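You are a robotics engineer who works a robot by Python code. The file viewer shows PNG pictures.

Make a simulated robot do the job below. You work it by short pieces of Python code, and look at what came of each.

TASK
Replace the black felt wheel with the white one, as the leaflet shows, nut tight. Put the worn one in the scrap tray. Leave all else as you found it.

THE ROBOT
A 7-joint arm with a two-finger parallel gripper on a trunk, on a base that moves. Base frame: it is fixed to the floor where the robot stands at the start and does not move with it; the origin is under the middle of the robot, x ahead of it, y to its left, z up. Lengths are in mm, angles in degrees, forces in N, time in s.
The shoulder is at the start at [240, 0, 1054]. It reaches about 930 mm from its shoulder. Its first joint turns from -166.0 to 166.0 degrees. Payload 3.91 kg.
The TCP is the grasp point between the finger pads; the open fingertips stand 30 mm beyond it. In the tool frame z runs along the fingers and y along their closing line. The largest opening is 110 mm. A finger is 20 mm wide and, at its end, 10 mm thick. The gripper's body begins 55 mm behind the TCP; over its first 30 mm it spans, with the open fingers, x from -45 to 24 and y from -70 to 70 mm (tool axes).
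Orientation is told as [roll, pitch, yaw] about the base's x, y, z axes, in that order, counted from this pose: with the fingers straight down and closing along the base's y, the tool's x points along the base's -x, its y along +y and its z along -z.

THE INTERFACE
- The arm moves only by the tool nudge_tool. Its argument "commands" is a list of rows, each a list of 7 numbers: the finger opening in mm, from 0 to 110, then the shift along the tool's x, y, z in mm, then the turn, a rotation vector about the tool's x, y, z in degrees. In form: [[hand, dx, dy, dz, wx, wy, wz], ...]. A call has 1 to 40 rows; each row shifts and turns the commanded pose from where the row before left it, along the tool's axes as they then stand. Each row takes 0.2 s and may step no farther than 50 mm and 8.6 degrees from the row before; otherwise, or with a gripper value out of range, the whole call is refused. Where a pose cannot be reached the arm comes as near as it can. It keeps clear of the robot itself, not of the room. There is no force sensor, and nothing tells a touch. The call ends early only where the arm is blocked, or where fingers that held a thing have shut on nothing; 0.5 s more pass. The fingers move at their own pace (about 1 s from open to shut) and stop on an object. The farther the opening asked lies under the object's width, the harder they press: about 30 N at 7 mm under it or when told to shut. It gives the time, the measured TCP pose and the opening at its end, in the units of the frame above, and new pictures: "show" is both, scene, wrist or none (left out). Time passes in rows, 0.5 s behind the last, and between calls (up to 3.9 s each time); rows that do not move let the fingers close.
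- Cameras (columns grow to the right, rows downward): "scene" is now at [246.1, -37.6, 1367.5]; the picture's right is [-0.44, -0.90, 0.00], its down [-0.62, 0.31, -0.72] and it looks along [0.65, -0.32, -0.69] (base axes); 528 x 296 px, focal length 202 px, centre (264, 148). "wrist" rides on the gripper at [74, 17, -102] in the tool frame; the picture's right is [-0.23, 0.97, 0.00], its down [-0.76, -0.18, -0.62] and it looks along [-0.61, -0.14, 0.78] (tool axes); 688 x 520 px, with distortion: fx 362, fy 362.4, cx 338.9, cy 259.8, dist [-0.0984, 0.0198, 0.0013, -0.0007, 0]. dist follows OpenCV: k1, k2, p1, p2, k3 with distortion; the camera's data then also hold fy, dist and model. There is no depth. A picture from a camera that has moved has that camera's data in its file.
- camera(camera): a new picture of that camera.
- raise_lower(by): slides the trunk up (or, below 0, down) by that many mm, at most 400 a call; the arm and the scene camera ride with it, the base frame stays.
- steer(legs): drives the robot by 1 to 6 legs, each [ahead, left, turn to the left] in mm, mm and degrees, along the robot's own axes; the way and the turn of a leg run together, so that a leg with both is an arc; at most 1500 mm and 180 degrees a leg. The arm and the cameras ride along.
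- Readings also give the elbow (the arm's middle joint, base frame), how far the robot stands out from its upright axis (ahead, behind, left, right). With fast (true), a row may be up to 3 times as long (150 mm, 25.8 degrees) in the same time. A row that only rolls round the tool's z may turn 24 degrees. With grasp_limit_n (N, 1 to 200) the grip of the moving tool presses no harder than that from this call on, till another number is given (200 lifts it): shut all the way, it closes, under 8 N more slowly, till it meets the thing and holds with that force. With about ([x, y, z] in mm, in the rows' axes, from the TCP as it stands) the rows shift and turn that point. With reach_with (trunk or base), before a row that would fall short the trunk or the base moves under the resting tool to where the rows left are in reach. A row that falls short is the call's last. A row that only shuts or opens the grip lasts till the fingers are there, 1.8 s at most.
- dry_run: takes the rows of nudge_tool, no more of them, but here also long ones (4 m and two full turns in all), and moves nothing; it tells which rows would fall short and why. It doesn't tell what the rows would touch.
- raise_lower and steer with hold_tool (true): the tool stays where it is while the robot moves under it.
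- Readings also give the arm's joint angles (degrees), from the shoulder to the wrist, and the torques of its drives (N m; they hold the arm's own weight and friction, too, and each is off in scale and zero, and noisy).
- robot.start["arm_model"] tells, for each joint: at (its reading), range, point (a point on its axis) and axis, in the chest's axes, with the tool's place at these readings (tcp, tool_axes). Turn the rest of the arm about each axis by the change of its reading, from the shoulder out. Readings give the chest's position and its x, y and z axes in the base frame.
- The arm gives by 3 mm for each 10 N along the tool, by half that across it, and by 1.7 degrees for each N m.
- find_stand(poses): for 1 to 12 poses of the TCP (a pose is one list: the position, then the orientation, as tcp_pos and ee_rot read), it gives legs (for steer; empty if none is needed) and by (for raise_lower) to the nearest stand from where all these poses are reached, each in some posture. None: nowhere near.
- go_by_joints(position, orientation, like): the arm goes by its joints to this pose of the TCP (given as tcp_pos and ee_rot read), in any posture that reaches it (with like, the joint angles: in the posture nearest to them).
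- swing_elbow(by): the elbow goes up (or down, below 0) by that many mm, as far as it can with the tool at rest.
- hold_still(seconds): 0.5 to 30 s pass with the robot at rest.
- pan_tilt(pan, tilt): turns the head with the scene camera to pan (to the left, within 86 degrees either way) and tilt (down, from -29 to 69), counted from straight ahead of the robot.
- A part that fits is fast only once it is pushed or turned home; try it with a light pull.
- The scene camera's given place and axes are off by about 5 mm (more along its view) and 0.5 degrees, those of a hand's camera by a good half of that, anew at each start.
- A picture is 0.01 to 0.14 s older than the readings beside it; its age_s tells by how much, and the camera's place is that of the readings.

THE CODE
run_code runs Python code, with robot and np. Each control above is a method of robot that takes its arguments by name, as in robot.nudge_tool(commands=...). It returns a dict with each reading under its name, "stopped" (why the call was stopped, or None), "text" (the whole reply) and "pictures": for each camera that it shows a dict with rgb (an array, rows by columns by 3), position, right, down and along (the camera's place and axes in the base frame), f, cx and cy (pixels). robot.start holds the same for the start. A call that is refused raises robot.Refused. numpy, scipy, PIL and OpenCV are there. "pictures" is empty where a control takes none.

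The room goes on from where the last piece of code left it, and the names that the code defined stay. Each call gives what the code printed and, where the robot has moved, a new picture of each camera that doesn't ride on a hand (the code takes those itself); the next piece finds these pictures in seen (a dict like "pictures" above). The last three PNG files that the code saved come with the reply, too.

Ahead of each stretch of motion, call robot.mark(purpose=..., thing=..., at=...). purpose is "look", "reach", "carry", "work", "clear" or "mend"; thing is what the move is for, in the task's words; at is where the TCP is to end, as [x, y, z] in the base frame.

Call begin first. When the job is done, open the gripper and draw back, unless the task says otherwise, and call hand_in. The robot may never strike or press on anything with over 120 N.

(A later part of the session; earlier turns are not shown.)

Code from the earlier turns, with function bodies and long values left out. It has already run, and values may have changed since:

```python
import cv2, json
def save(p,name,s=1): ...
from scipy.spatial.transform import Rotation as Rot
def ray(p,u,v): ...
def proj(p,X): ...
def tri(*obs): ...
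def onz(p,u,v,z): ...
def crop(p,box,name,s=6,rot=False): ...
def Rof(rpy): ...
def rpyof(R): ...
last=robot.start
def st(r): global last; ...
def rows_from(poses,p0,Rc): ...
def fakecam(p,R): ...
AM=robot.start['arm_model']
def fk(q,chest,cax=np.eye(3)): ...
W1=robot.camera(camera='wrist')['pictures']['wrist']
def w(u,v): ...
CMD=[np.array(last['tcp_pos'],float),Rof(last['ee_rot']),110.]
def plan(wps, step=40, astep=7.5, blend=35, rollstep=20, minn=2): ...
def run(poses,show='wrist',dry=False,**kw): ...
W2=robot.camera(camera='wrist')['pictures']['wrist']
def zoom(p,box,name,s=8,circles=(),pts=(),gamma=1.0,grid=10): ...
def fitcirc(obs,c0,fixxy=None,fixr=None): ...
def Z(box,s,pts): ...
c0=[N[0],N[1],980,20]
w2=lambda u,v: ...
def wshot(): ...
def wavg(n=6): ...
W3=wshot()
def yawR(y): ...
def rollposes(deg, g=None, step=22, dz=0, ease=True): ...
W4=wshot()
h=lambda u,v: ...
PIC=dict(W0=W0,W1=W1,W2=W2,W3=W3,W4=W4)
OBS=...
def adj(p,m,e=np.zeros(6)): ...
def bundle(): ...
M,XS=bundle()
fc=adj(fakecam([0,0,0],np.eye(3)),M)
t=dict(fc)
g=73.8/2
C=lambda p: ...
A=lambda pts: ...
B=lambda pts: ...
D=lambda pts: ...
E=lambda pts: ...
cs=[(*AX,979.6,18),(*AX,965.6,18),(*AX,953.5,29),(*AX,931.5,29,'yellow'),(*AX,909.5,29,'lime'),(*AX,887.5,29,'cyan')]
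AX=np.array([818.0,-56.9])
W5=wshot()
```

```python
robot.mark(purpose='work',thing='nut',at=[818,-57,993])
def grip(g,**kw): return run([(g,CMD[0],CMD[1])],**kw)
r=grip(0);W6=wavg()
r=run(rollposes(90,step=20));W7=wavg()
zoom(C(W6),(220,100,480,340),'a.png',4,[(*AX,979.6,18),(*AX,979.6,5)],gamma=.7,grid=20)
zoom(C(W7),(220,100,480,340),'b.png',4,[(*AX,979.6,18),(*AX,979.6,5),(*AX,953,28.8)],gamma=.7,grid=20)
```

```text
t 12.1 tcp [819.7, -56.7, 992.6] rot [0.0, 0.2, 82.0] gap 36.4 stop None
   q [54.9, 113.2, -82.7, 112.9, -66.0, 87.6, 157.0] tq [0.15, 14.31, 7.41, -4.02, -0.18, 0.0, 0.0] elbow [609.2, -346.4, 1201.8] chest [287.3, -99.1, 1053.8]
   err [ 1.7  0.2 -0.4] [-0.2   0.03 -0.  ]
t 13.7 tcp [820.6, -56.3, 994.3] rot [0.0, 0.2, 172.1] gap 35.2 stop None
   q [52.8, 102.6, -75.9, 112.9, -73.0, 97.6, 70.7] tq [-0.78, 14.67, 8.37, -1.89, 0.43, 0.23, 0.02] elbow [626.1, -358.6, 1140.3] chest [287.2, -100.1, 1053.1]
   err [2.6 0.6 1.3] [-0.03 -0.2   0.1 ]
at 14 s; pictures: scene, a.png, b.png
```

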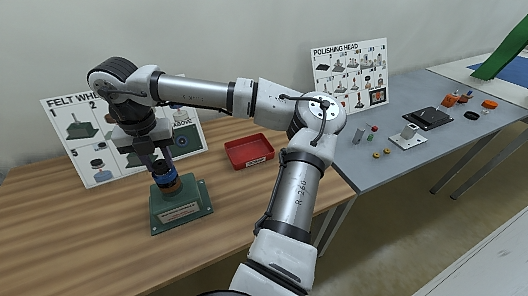

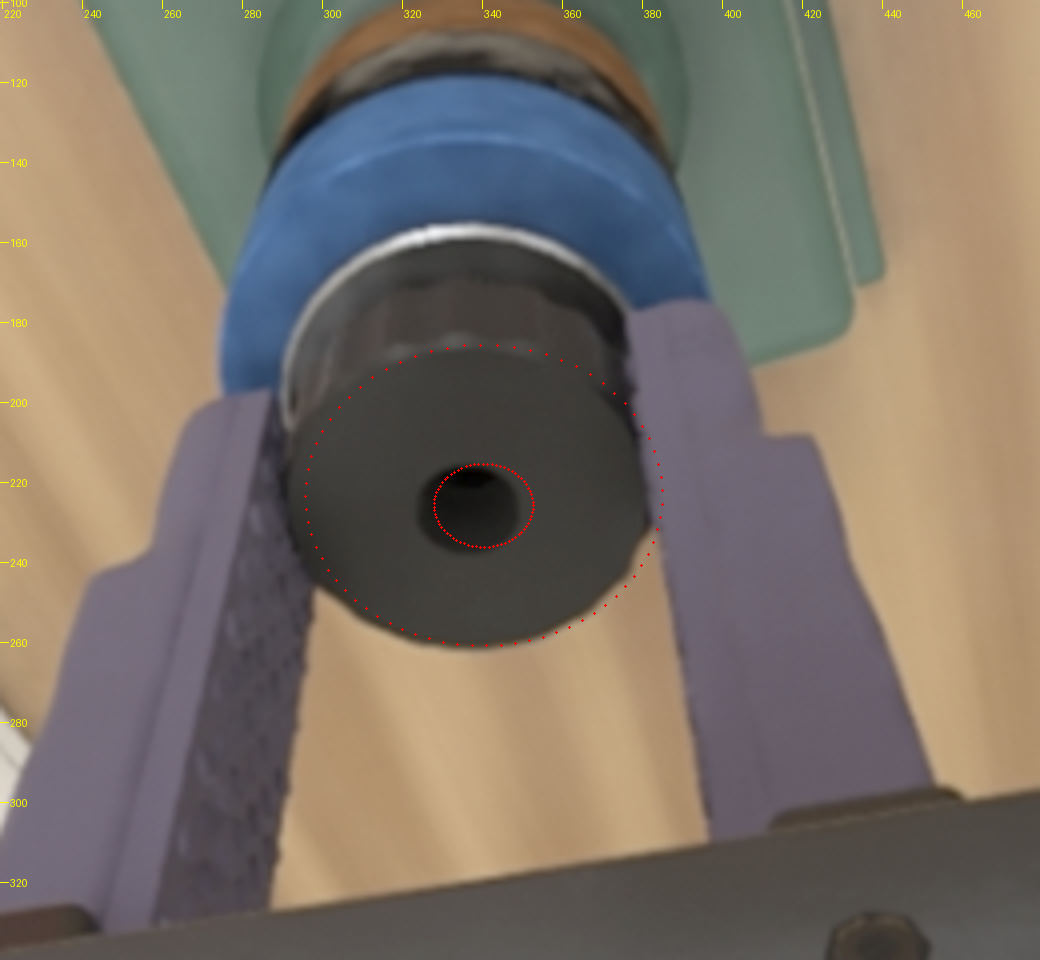

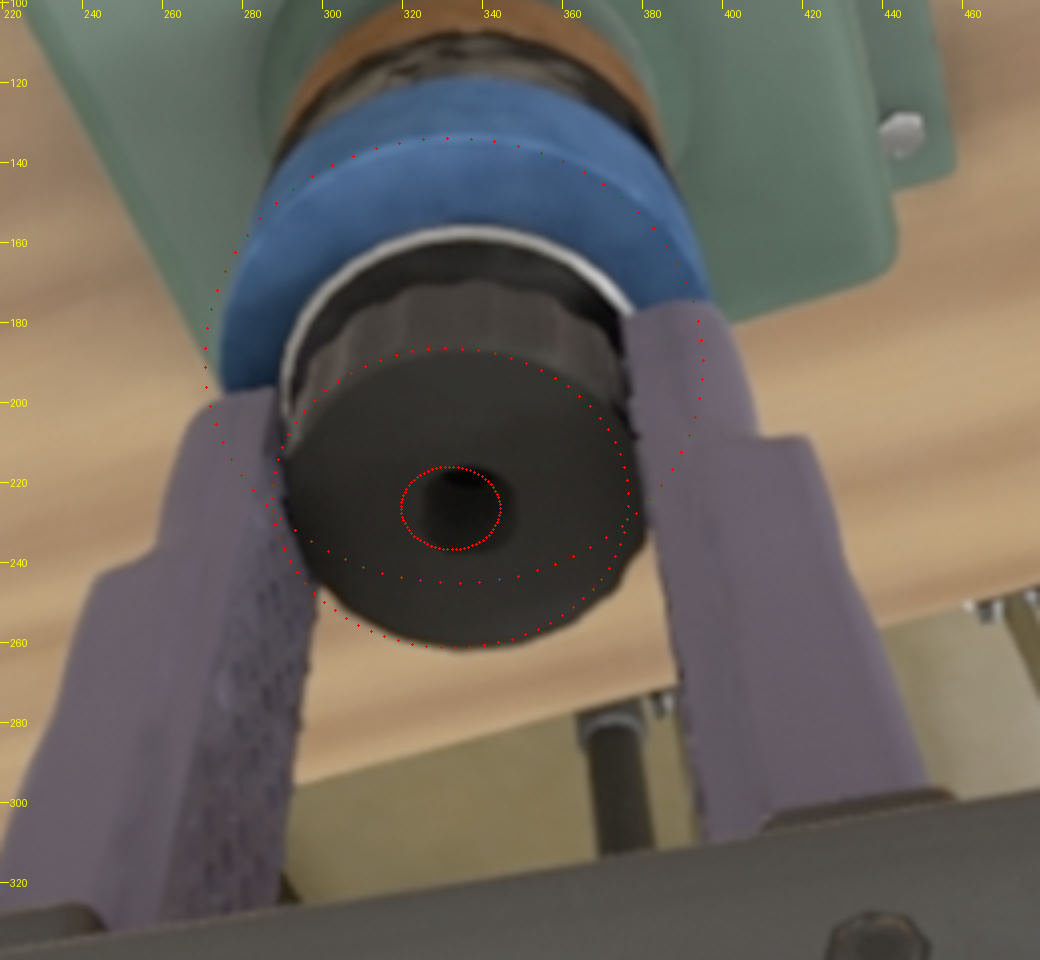

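```python
def stroke(deg,shift=(0,0,0),step=23,g=None):
    sv=list(CMD);sg=np.sign(deg)
    first=(CMD[2] if g is None else g,CMD[0]+np.array(shift,float),CMD[1]@Rot.from_rotvec([0,0,-8*sg],degrees=True).as_matrix())
    CMD[0],CMD[1]=first[1],first[2]
    n=int(np.ceil((abs(deg)-8)/step+.5));wt=np.ones(n);wt[-1]=.5;f=np.cumsum(wt)/wt.sum()
    ps=[first]+[(first[0],CMD[0],CMD[1]@Rot.from_rotvec([0,0,-(deg-8*sg)*x],degrees=True).as_matrix()) for x in f]
    CMD[:]=sv;return ps
r=run(stroke(232,(1,0.2,1)));W8=wavg()
zoom(C(W8),(220,100,480,340),'b.png',4,[(*AX,979.6,18),(*AX,979.6,5),(*AX,953,28.8)],gamma=.7,grid=20)
```

```text
t 16.5 tcp [818.0, -57.2, 995.0] rot [0.0, 0.2, 44.3] gap 35.2 stop None
   q [51.4, 97.9, -73.1, 112.7, -75.7, 102.5, -160.2] tq [-0.54, 14.84, 8.72, -2.98, -0.71, -0.93, -0.02] elbow [634.5, -356.6, 1114.2] chest [288.2, -100.9, 1053.9]
   err [-1.  -0.5  1. ] [-0.14  0.14  0.3 ]
at 16 s; pictures: scene, b.png
```

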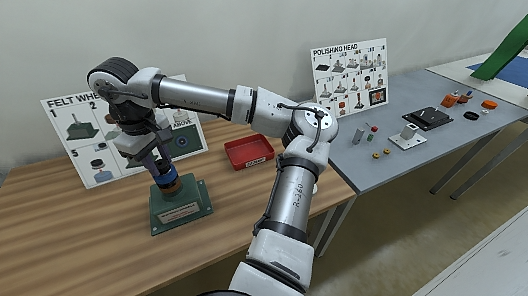

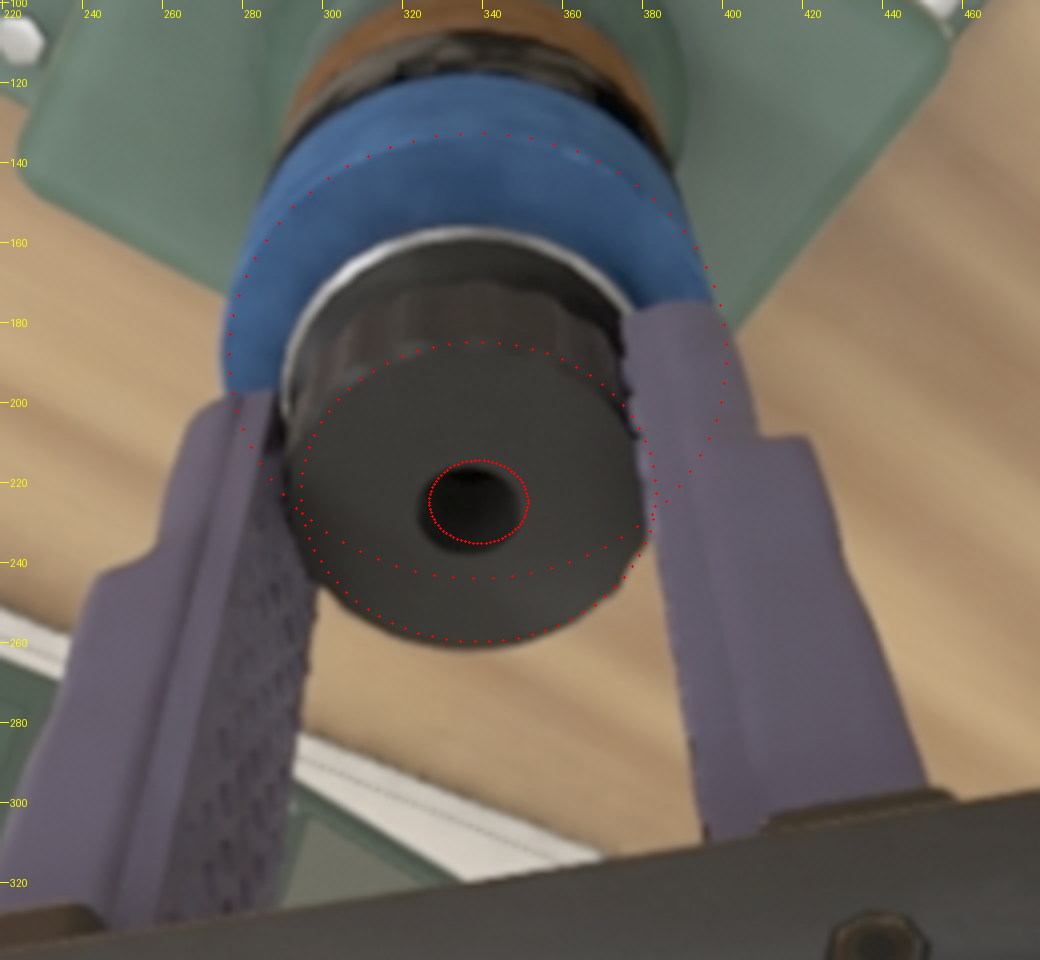

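```python
FREE=[([35.2,104.1,-53.8,120.0,-57.6,112.0,-84.2],[-0.01,13.04,6.3,-4.0,-0.06,0.02,0.03]),
([59.3,105.1,-58.7,132.3,-90.8,94.1,-104.1],[-0.25,12.42,6.49,-4.19,-0.73,-0.19,0.05]),
([51.9,104.3,-72.6,110.8,-70.3,100.6,-67.1],[-0.69,14.56,7.48,-3.25,-0.01,-0.12,0.04]),
([54.0,111.4,-77.1,110.8,-65.5,93.8,80.4],[0.07,14.12,7.46,-3.38,-0.09,-0.01,-0.01]),
([54.9,113.2,-82.6,113.0,-65.9,87.5,157.3],[0.19,14.35,7.49,-3.55,-0.01,-0.03,-0.03])]
def chain(q):
    T=np.eye(4);pts=[];axs=[]
    for i in range(7):
        a=np.array(AM['axis'][i]);a=a/np.linalg.norm(a);p=np.array(AM['point'][i])
        pts.append((T@np.r_[p,1])[:3]/1000);axs.append(T[:3,:3]@a)
        R=Rot.from_rotvec(a*np.radians(q[i]-AM['at'][i])).as_matrix()
        Mx=np.eye(4);Mx[:3,:3]=R;Mx[:3,3]=p-R@p;T=T@Mx
    return np.array(pts),np.array(axs),(T@np.r_[np.array(AM['tcp'])+[0,0,-22],1])[:3]/1000
def Jat(pts,axs,X,n): return np.array([np.cross(axs[i],X-pts[i]) if i<n else np.zeros(3) for i in range(7)])
def greg(q):
    pts,axs,t=chain(q);return np.array([Jat(pts,axs,pts[3],3)[:,2],Jat(pts,axs,pts[5],5)[:,2],Jat(pts,axs,t,7)[:,2]]).T
def fitg():
    global GW
    Am=np.vstack([greg(q) for q,t in FREE]);b=np.concatenate([t for q,t in FREE]);GW=np.linalg.lstsq(Am,b,rcond=None)[0]
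    return (Am@GW-b).reshape(-1,7).round(2)
print(fitg(),GW)
def force(r):
    # force that the hand puts on the world
    q=r['joint angles'];pts,axs,t=chain(q);e=np.array(r['joint torques'])-greg(q)@GW
    wt=1/np.array([.4,.4,.25,.25,.08,.08,1e3])
    return np.linalg.lstsq(Jat(pts,axs,t,7)*wt[:,None],e*wt,rcond=None)[0].round(1)
print('F now',force(last))
TURN=322
def cycle(deg,zgrip,zpull,xy,opening=47,back=None):
    # let go, wind back, grip, turn
    back=-deg if back is None else back
    sv=list(CMD);ps=[(opening,CMD[0],CMD[1])];CMD[2]=opening
    ps+=stroke(back,np.r_[xy,zgrip]-CMD[0]);CMD[0],CMD[1]=ps[-1][1],ps[-1][2]
    ps+=[(opening,CMD[0],CMD[1]),(0,CMD[0],CMD[1])];CMD[2]=0
    ps+=stroke(deg,(0,0,zpull-zgrip));CMD[:]=sv
    r=run(ps);print('   F',force(r));return r
r=cycle(320,994.4,998,[818.3,-56.9]);TURN+=320;W9=wavg()
zoom(C(W9),(220,100,480,340),'b.png',4,[(*AX,979.6,18),(*AX,979.6,5),(*AX,953,28.8)],gamma=.7,grid=20)
```

```text
[[ 0.01  0.15  0.17  0.72  0.06 -0.02 -0.03]
 [ 0.25 -0.09  0.18  0.59  0.15  0.04 -0.05]
 [ 0.69  0.21  0.52  1.    0.01  0.12 -0.04]
 [-0.07 -0.02  0.39  0.47  0.09  0.01  0.01]
 [-0.19 -0.41  0.32  0.61  0.01  0.03  0.03]] [29.58821684 15.02430381  4.77221121]
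F now [4.9 2.2 0.1]
t 25.2 tcp [818.3, -56.8, 996.4] rot [0.1, 0.2, 44.0] gap 35.8 stop None
   q [51.6, 98.8, -73.3, 112.6, -75.0, 101.9, -160.1] tq [-0.05, 16.41, 10.24, -3.09, -0.26, -0.01, -0.04] elbow [634.7, -358.5, 1123.5] chest [287.0, -100.0, 1054.4]
   err [ 0.   0.1 -1.6] [-0.07  0.21 -0.  ]
   F [ 1.4 -0.5  6. ]
at 25 s; pictures: scene, b.png
```

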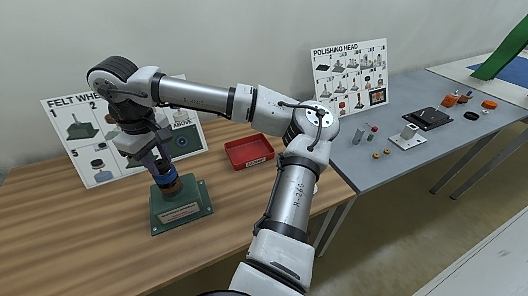

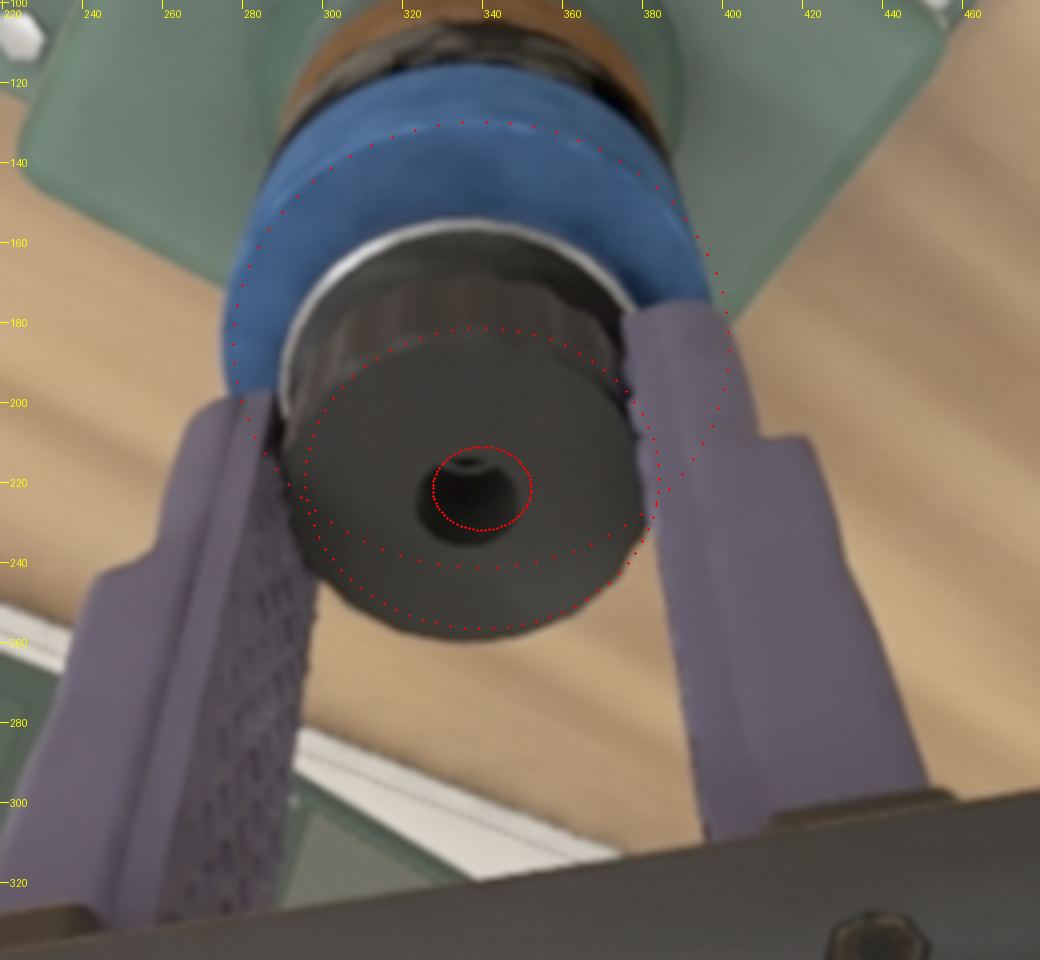

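```python
for i in range(2):
    zg=993+TURN/360*1.5
    r=cycle(320,zg,zg+1.33+2.8,[818.2,-56.9]);TURN+=320
    if force(r)[2]<4 or r['stopped']: break
print(TURN)
W10=wavg();zt=979.6+TURN/240
zoom(C(W10),(220,100,480,340),'b.png',4,[(*AX,zt,18),(*AX,zt,5),(*AX,953,28.8)],gamma=.7,grid=20)
```

```text
t 33.7 tcp [818.5, -56.1, 996.5] rot [0.0, 0.1, 44.1] gap 35.9 stop None
   q [51.8, 99.5, -73.5, 112.6, -74.6, 101.3, -160.3] tq [0.27, 16.5, 11.36, -3.57, -0.44, -0.16, -0.04] elbow [633.5, -359.5, 1125.4] chest [288.0, -102.0, 1053.7]
   err [ 0.3  0.8 -3.3] [-0.07  0.07  0.1 ]
   F [ 2.3 -0.3  8.6]
t 42.1 tcp [818.9, -58.1, 998.4] rot [-0.1, 0.0, 44.2] gap 36.6 stop None
   q [51.8, 99.3, -73.2, 112.7, -74.7, 101.6, -160.4] tq [-0.4, 17.78, 10.95, -4.06, -0.35, -0.02, 0.0] elbow [635.5, -358.4, 1125.9] chest [288.0, -100.2, 1055.2]
   err [ 0.7 -1.2 -2.7] [-0.07 -0.07  0.2 ]
   F [ 2.  -0.7  8.8]
1282
at 42 s; pictures: scene, b.png
```

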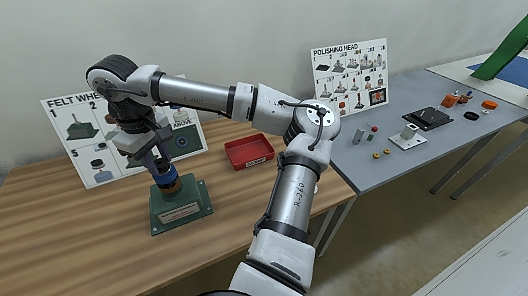

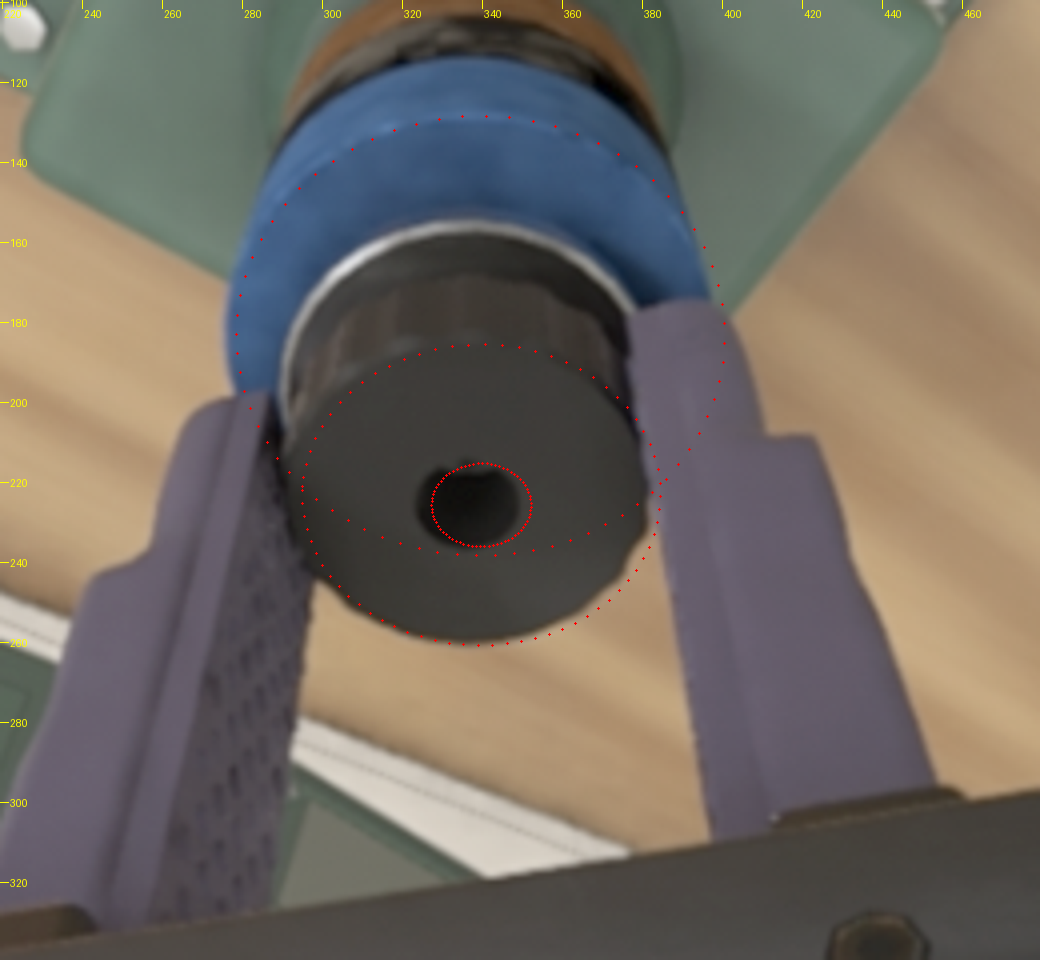

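```python
for i in range(4):
    zg=993+TURN/360*1.5-0.3
    r=cycle(320,zg,zg+1.33+2.8,[818.0,-56.9]);TURN+=320
    if force(r)[2]<4.5 or r['stopped']: break
print(TURN)
W11=wavg();zt=979.6+TURN/240
zoom(C(W11),(220,80,480,340),'b.png',4,[(*AX,zt,18),(*AX,zt,5),(*AX,953,28.8)],gamma=.7,grid=20)
```

```text
t 50.4 tcp [818.6, -56.7, 1000.9] rot [0.1, 0.1, 43.9] gap 37.0 stop None
   q [51.4, 98.6, -72.7, 112.4, -75.0, 102.5, -160.0] tq [-0.54, 16.04, 10.64, -3.19, -0.38, -0.08, -0.04] elbow [635.0, -355.9, 1120.8] chest [287.8, -100.2, 1055.2]
   err [ 0.6  0.2 -1.3] [ 0.    0.14 -0.1 ]
   F [ 1.9 -0.3  6.6]
t 58.9 tcp [819.0, -57.3, 1002.8] rot [0.2, -0.1, 44.1] gap 37.0 stop None
   q [51.5, 98.7, -72.2, 112.3, -74.8, 102.6, -160.2] tq [-0.12, 14.96, 8.17, -2.41, -0.16, -0.07, -0.01] elbow [635.0, -355.9, 1120.8] chest [287.6, -100.1, 1053.9]
   err [ 1.  -0.4 -0.7] [0.21 0.07 0.1 ]
   F [ 1.  -0.1  0.2]
1922
at 59 s; pictures: scene, b.png
```

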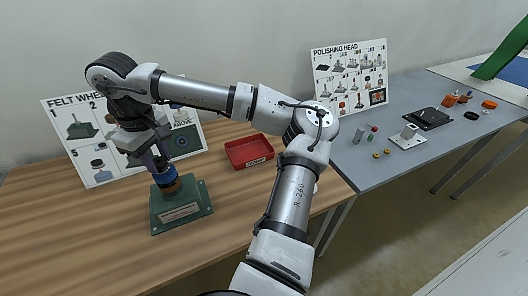

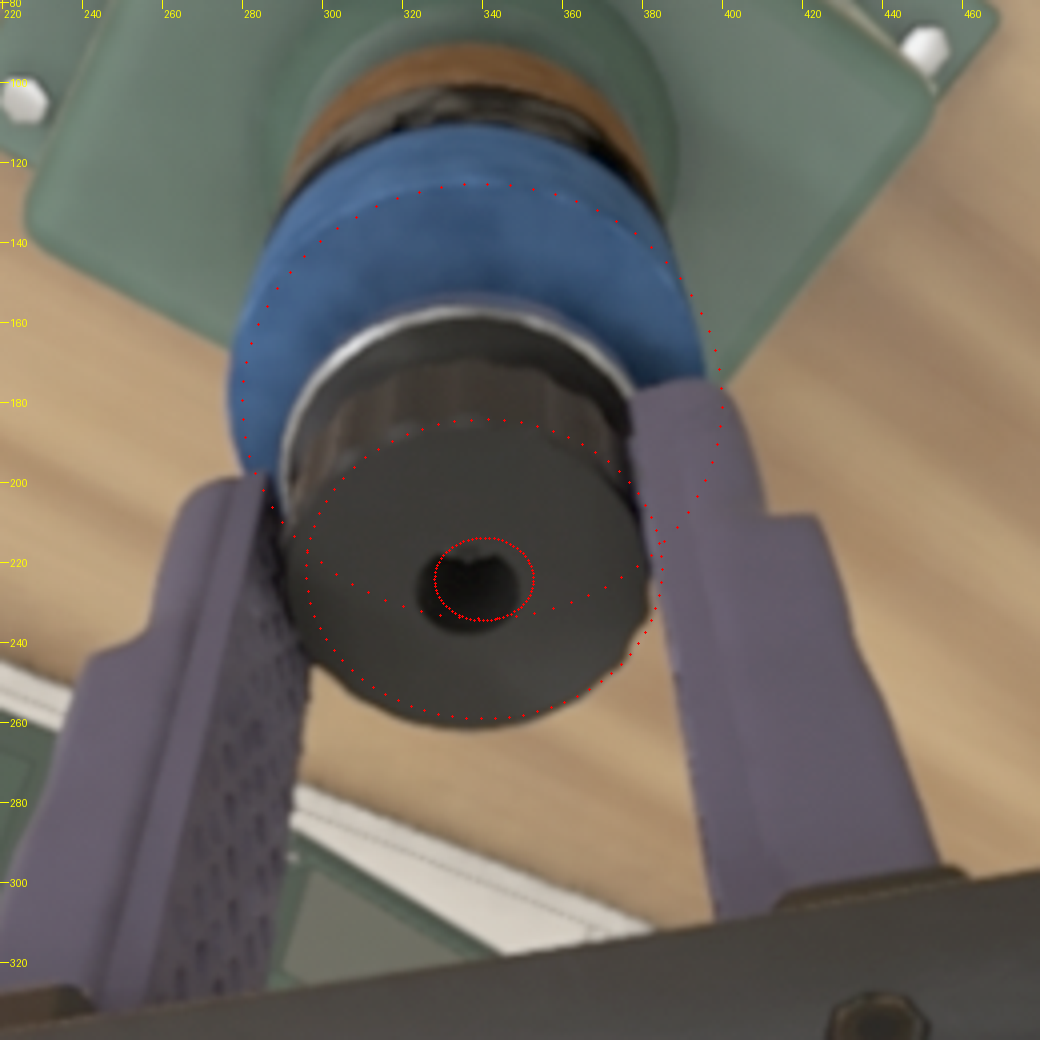

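```python
NUTP=np.array([710,-220.])
robot.mark(purpose='carry',thing='nut',at=[710,-220,823])
def seq(*parts):
    # parts: callables giving pose lists, chained
    sv=list(CMD);ps=[]
    for f in parts:
        q=f();ps+=q;CMD[2],CMD[0],CMD[1]=q[-1][0],np.array(q[-1][1],float),q[-1][2]
    CMD[:]=sv;return ps
def zs(*dz): return lambda:[(CMD[2],CMD[0]+[0,0,d],CMD[1]) for d in np.cumsum(dz)]
ps=seq(zs(4,8),lambda:plan([([818,-57,1050],yawR(40),0),([715,-212,1020],yawR(10),0),([*NUTP,831],yawR(0),0)],blend=[28,80],step=45))
run(ps,dry=True)
r=run(ps);print(force(r));FREE.append((r['joint angles'],r['joint torques']))
W12=wavg();save(W12,'w.png',2)
```

```text
12 every row is in reach
t 61.8 tcp [710.2, -219.3, 831.7] rot [0.3, 0.1, 0.3] gap 37.0 stop None
   q [87.7, 89.5, -92.9, 134.2, -92.2, 88.1, -133.7] tq [-0.01, 13.58, 7.57, -0.12, 0.04, 0.13, -0.02] elbow [435.8, -457.7, 1048.2] chest [287.6, -100.1, 1053.7]
   err [0.2 0.7 0.7] [0.3 0.1 0.3]
[-0.3 -0.5  1. ]
at 62 s; pictures: scene, w.png
```

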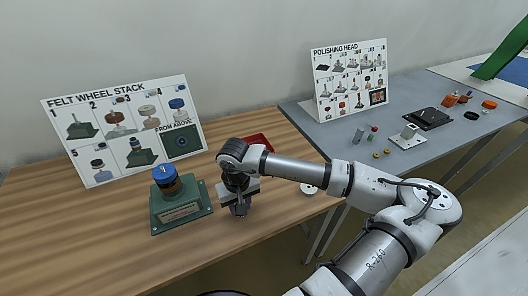

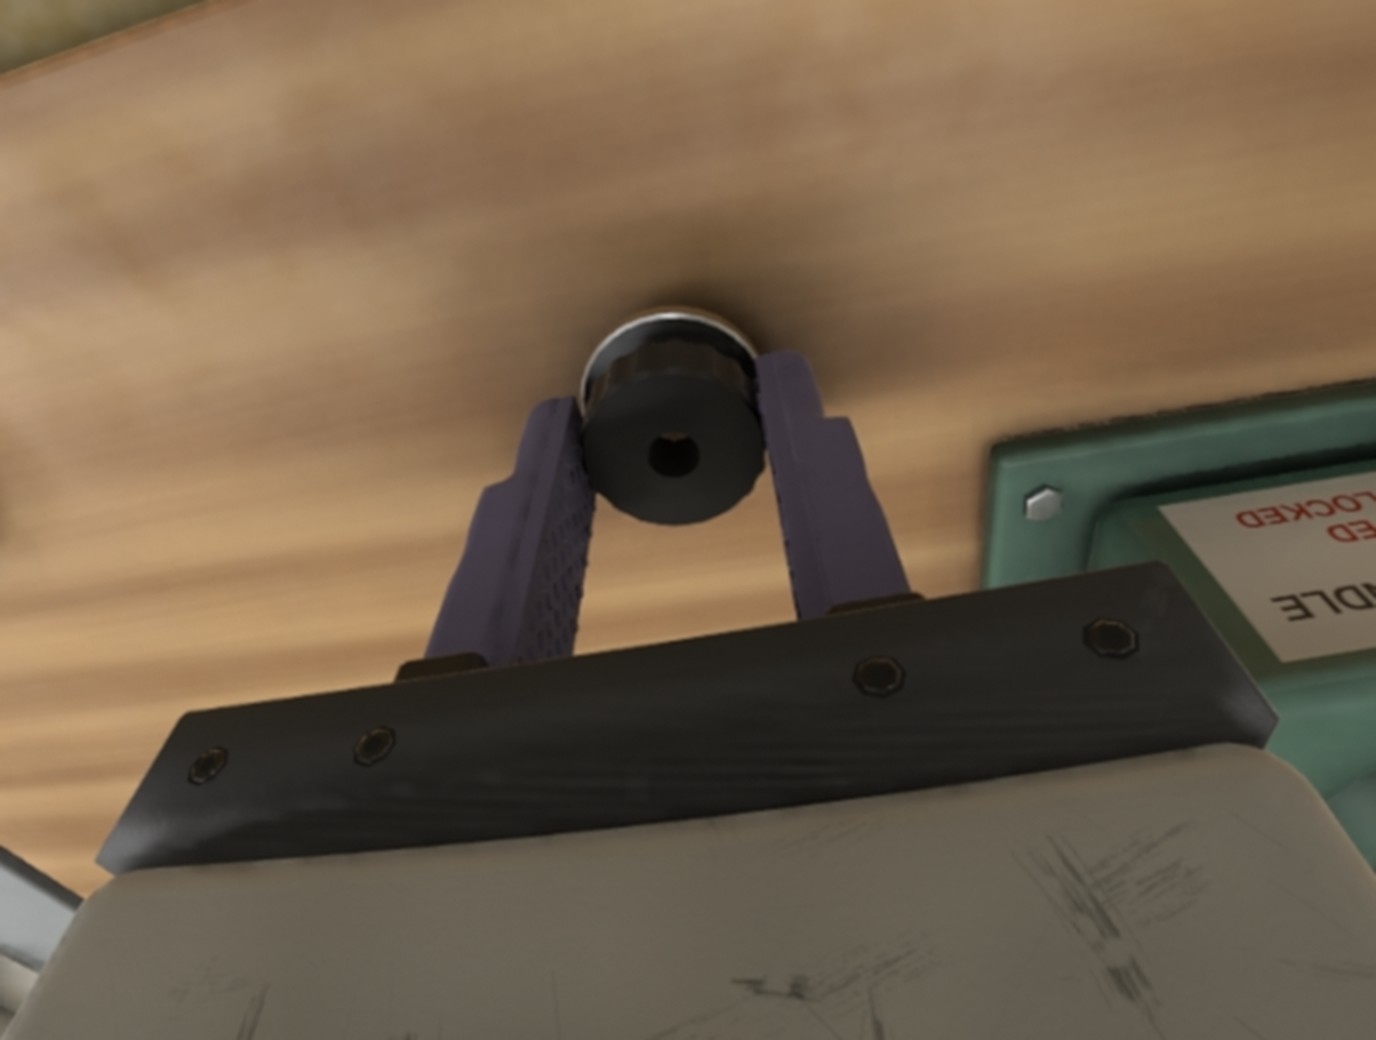

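```python
PIC['W12']=W12;OBS['fr']['W12']=h(1044,505)
PIC['W7']=W7;OBS['fr']['W7']=Z((220,100),4,[(903,135)])[0]
M2,XS2=bundle()
robot.mark(purpose='carry',thing='nut',at=[710,-220,821])
r=run(seq(zs(-5,-3,-2)));print(force(r))
```

```text
mount [ 0.79  0.27 -7.07 -0.17  0.02 -0.06] [0.43 0.9  0.92 0.13 0.09 0.1 ] cost 17.1
nut [817.8 -57.1 979.8] [0.3 0.3 1.1]
fl [764.5  21.1 793.9] [1.7 0.9 3.8]
bl [874.6  18.9 793.7] [0.5 0.5 1.9]
fr [ 761.6 -134.9  794.6] [0.4 0.3 1.4]
white [ 688.8 -457.5  801.8] [1.2 2.9 2.6]
lbr [1023.  -199.3  788.6] [3.3 2.2 3.9]
lbl [1013.7  216.7  788.4] [3.7 2.2 4.2]
d1 [1032.4  -60.5  808.4] [3.2 0.9 3.7]
d2 [1070.2  -58.8  880.9] [4.2 1.  3.5]
[[ 0.07  0.09  0.07 -0.01 -0.05  0.05]
 [ 0.   -0.12  0.03 -0.07  0.03 -0.  ]
 [-0.09 -0.05 -0.16  0.05  0.05 -0.01]
 [ 0.11  0.03  0.15 -0.03 -0.06  0.  ]
 [-0.16 -0.3  -0.   -0.1   0.03  0.01]
 [-0.01  0.02 -0.01  0.    0.    0.  ]
 [ 0.08  0.34 -0.09  0.11 -0.03 -0.02]]
t 62.7 tcp [710.6, -222.2, 822.5] rot [0.2, 0.1, 0.3] gap 37.0 stop None
   q [87.6, 88.9, -94.5, 134.0, -93.7, 87.5, -133.7] tq [-0.1, 13.0, 7.41, 0.02, -0.09, -0.02, 0.05] elbow [437.6, -457.8, 1044.0] chest [287.7, -100.1, 1053.6]
   err [ 0.6 -2.2  1.5] [0.2 0.1 0.3]
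[ 0.5 -0.3 -0.4]
at 63 s; pictures: scene
```

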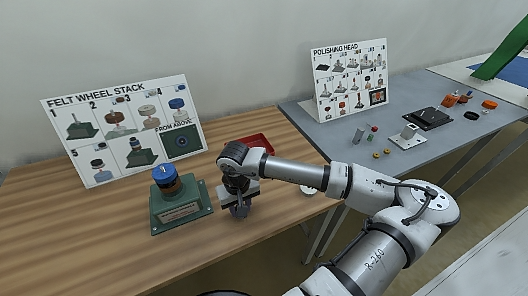

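```python
W13=wavg()
def cmdcam(p):
    c=adj(fakecam(p['cmd'],p['cmdR']),M);c['rgb']=p['rgb'];return c
def track(a,b,uv,hw=14):
    ga=cv2.cvtColor(a['rgb'],cv2.COLOR_RGB2GRAY);gb=cv2.cvtColor(b['rgb'],cv2.COLOR_RGB2GRAY)
    q,s,e=cv2.calcOpticalFlowPyrLK(ga,gb,np.float32([[uv]]),None,winSize=(2*hw+1,2*hw+1),maxLevel=2);return q[0,0]
uv=h(1044,505);uv2=track(W12,W13,uv);print(uv,uv2)
X=onz(cmdcam(W12),*uv,794.6);print(X,[proj(cmdcam(W13),X-[0,0,d]).round(1) for d in (0,1,2)])
save(W13,'w.png',2)
```

```text
(521.5, 252.0) [529.348   263.70352]
[ 760.6 -135.1  794.6] [array([[529.4, 264.4]]), array([[528.6, 263.1]]), array([[527.8, 261.8]])]
at 63 s; pictures: w.png
```

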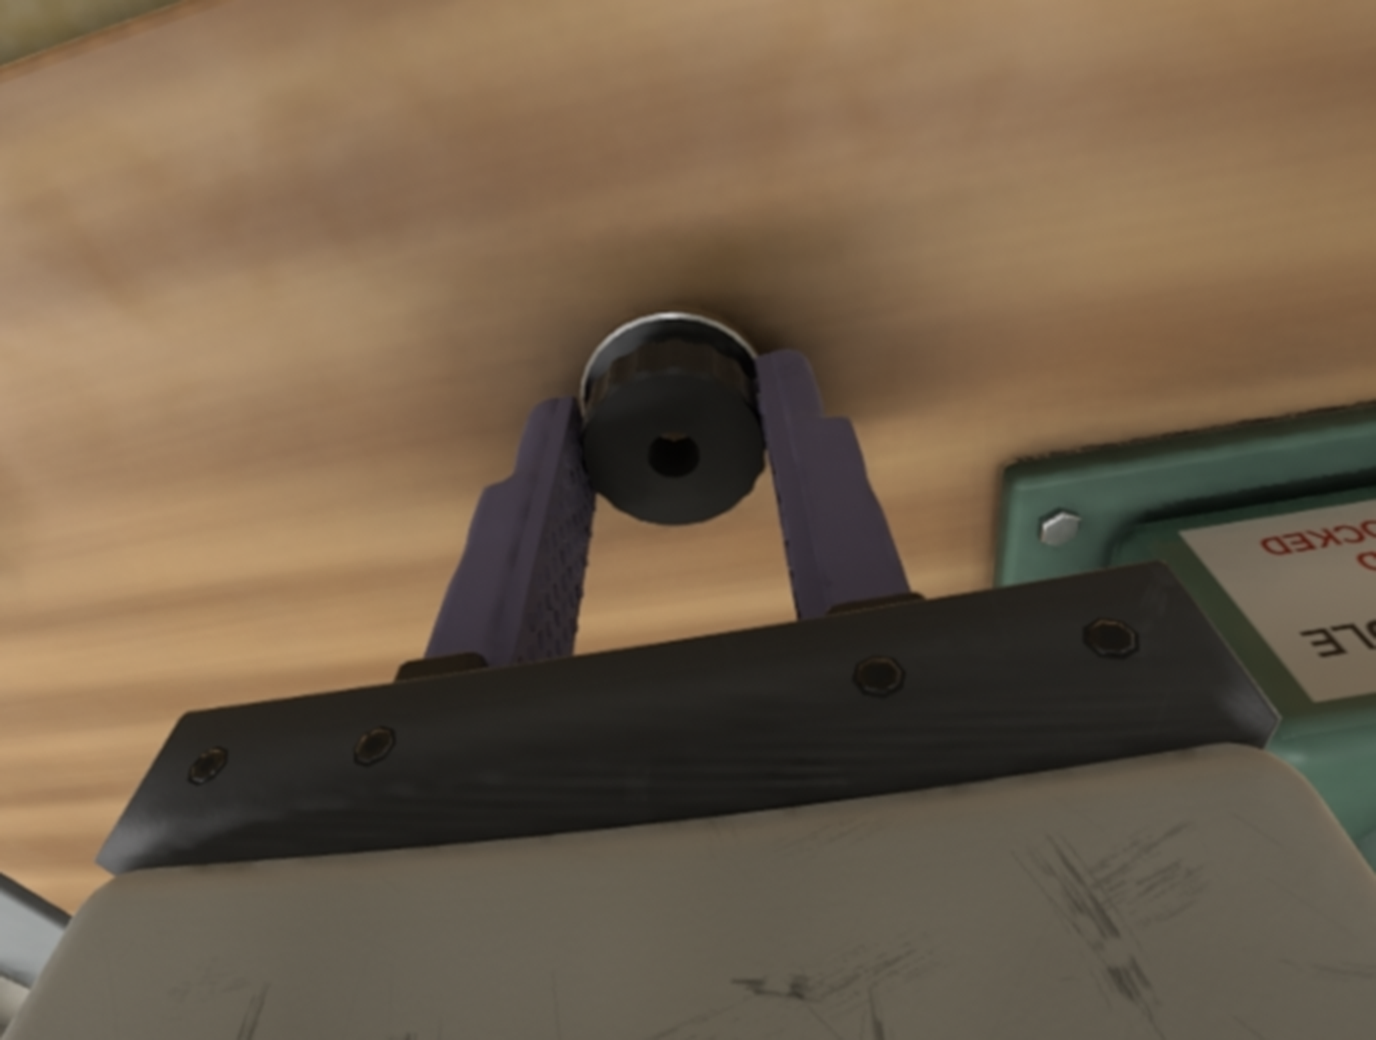

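```python
r=run(seq(zs(-1.5)));print(force(r))
W14=wavg();print(track(W13,W14,uv2))
```

```text
t 63.4 tcp [711.2, -221.8, 819.2] rot [0.2, 0.2, 0.2] gap 37.0 stop None
   q [87.5, 88.9, -94.6, 133.8, -93.8, 87.4, -133.8] tq [0.02, 13.44, 6.52, -0.18, -0.25, -0.06, 0.04] elbow [440.1, -460.4, 1045.5] chest [287.4, -100.0, 1053.8]
   err [ 1.2 -1.8 -0.3] [0.2 0.2 0.2]
[ 1.  -0.7 -3.2]
[530.6851  263.60162]
at 63 s; pictures: scene
```

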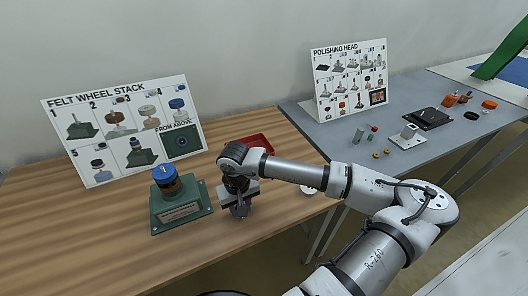

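```python
TZ=781.
robot.mark(purpose='clear',thing='nut',at=[710,-220,820])
r=grip(56);W15=wavg()
robot.mark(purpose='reach',thing='blue felt wheel',at=[818,-57,967])
YW=-30
r=run(plan([([712,-216,1010],yawR(-10),76),([*AX,1040],yawR(YW),76),([*AX,967],yawR(YW),76)],blend=[80,32],step=45));print(force(r));FREE.append((r['joint angles'],r['joint torques']))
W16=wavg()
zoom(cmdcam(W15),(220,100,480,340),'a.png',4,[(*NUTP,TZ+26.6,18),(*NUTP,TZ+26.6,5)],gamma=.7,grid=20)
zoom(cmdcam(W16),(220,100,480,340),'b.png',4,[(*AX,953,28.8),(*AX,953,5),(*AX,970,4,'yellow')],gamma=.7,grid=20)
```

```text
t 63.9 tcp [710.6, -221.2, 820.2] rot [0.1, 0.1, 0.0] gap 56.1 stop None
   q [87.5, 88.9, -94.8, 133.9, -94.0, 87.4, -133.4] tq [0.25, 12.48, 7.14, 0.23, -0.01, 0.0, 0.0] elbow [440.1, -460.4, 1045.5] chest [287.6, -100.1, 1053.6]
   err [ 0.6 -1.2  0.7] [ 0.1  0.1 -0. ]
t 66.7 tcp [818.9, -58.7, 968.0] rot [0.0, -0.1, -30.1] gap 75.7 stop None
   q [54.1, 105.8, -81.8, 114.7, -72.4, 90.7, -88.1] tq [0.23, 14.51, 8.16, -2.69, 0.01, -0.05, -0.02] elbow [618.9, -357.9, 1157.3] chest [287.0, -99.9, 1055.3]
   err [ 0.9 -1.8  1. ] [-0.05 -0.09 -0.1 ]
[0.3 0.  0.4]
at 67 s; pictures: scene, a.png, b.png
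```

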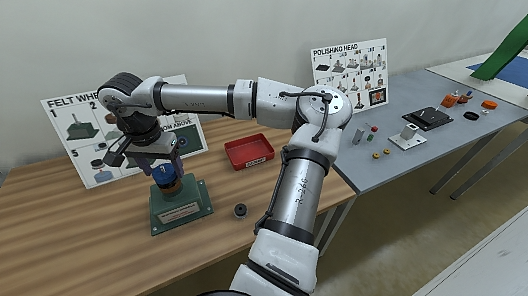

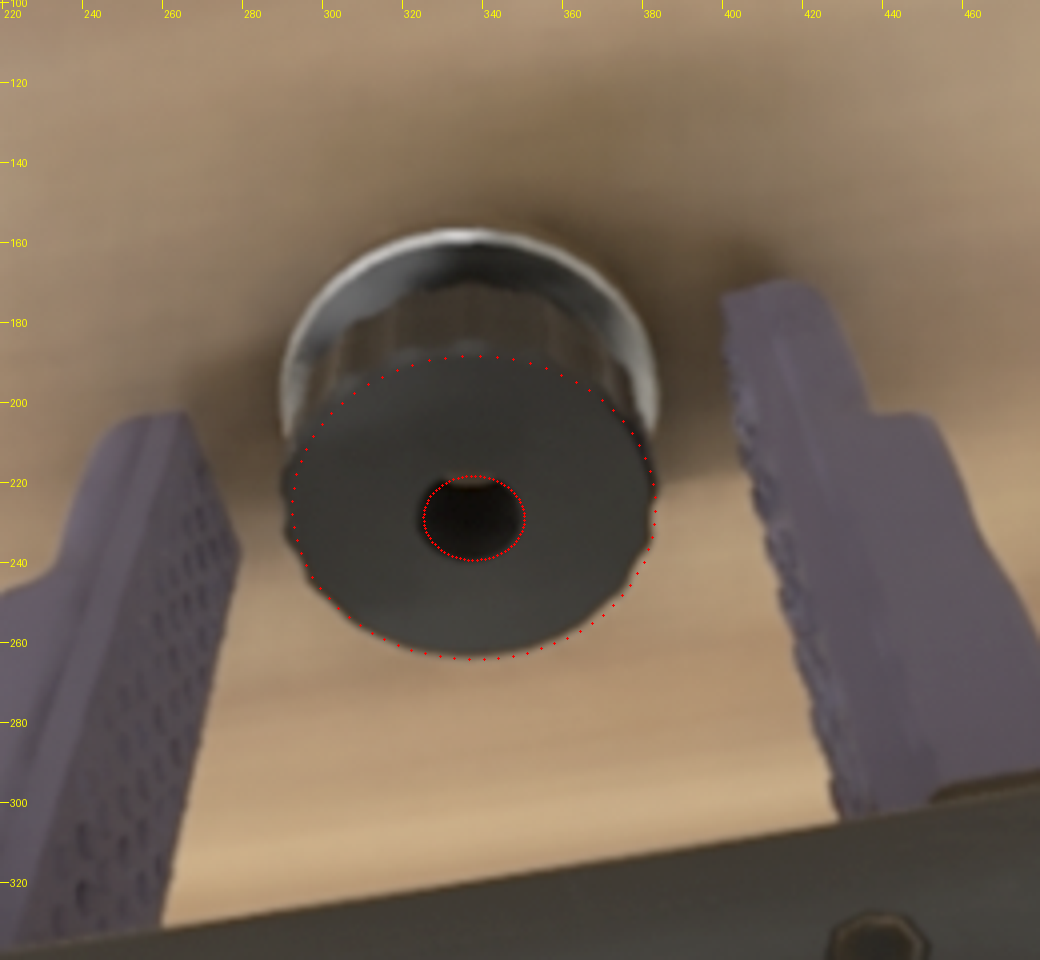

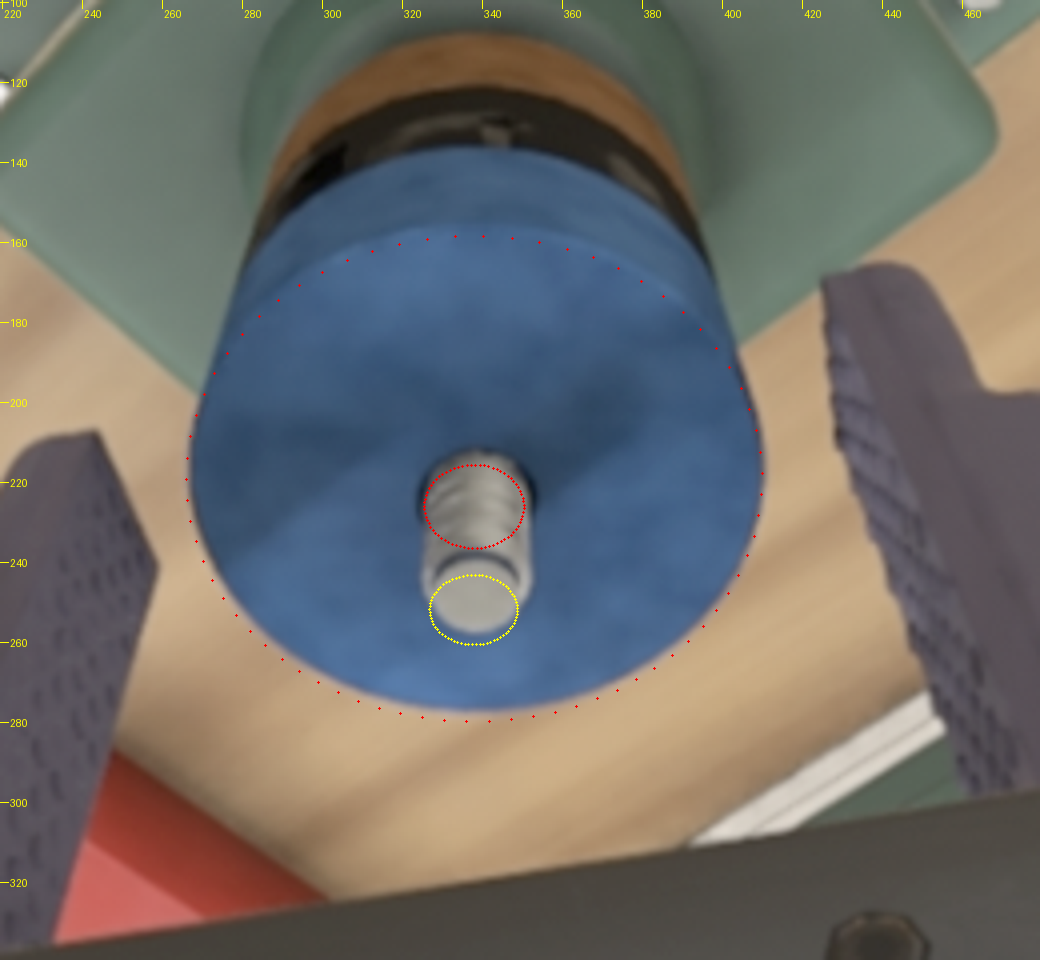

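```python
b=np.array([0.6,-0.9,0.5]);CMD[0]=CMD[0]+b;NUTP=NUTP+b[:2];TZ+=0.5
robot.mark(purpose='reach',thing='blue felt wheel',at=[818,-57,967])
p=np.array([*AX,967.]);r=run([(66,p,CMD[1]),(0,p,CMD[1])]);print(force(r))
W17=wavg();zoom(cmdcam(W17),(220,100,480,340),'a.png',4,[(*AX,953,28.8),(*AX,953,6),(*AX,970,4,'yellow')],gamma=.7,grid=20)
assert 52<r['finger_gap']<60
BLUEP=np.array([795,-265.])
robot.mark(purpose='carry',thing='blue felt wheel',at=[795,-265,815])
ps=seq(zs(6,12,16),lambda:plan([([*AX,1050],yawR(YW),0),([*BLUEP,1030],yawR(YW),0),([*BLUEP,TZ+34+8],yawR(YW),0)],blend=[30,80],step=45),zs(-5.5,-3.2))
r=run(ps);print(force(r));W18=wavg();save(W18,'w.png',2)
```

```text
t 67.9 tcp [818.9, -55.9, 967.9] rot [0.0, -0.2, -30.1] gap 56.5 stop None
   q [54.0, 105.8, -81.8, 114.8, -72.4, 90.6, -87.9] tq [-0.19, 14.56, 7.54, -2.76, -0.09, -0.07, 0.01] elbow [616.9, -358.6, 1160.4] chest [287.1, -99.9, 1055.3]
   err [0.9 1.  0.9] [-0.1  -0.17 -0.1 ]
[ 0.8 -0.  -1.1]
t 71.4 tcp [795.2, -264.7, 815.4] rot [0.0, -0.1, -30.1] gap 56.5 stop None
   q [80.1, 88.7, -94.4, 116.3, -93.3, 86.5, -113.6] tq [-0.36, 15.37, 8.22, -0.36, -0.09, -0.06, 0.03] elbow [485.5, -448.5, 1044.0] chest [287.2, -100.5, 1054.0]
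   err [0.2 0.3 0.6] [-0.05 -0.09 -0.1 ]
[ 0.6 -0.4 -0.8]
at 71 s; pictures: scene, a.png, w.png
```

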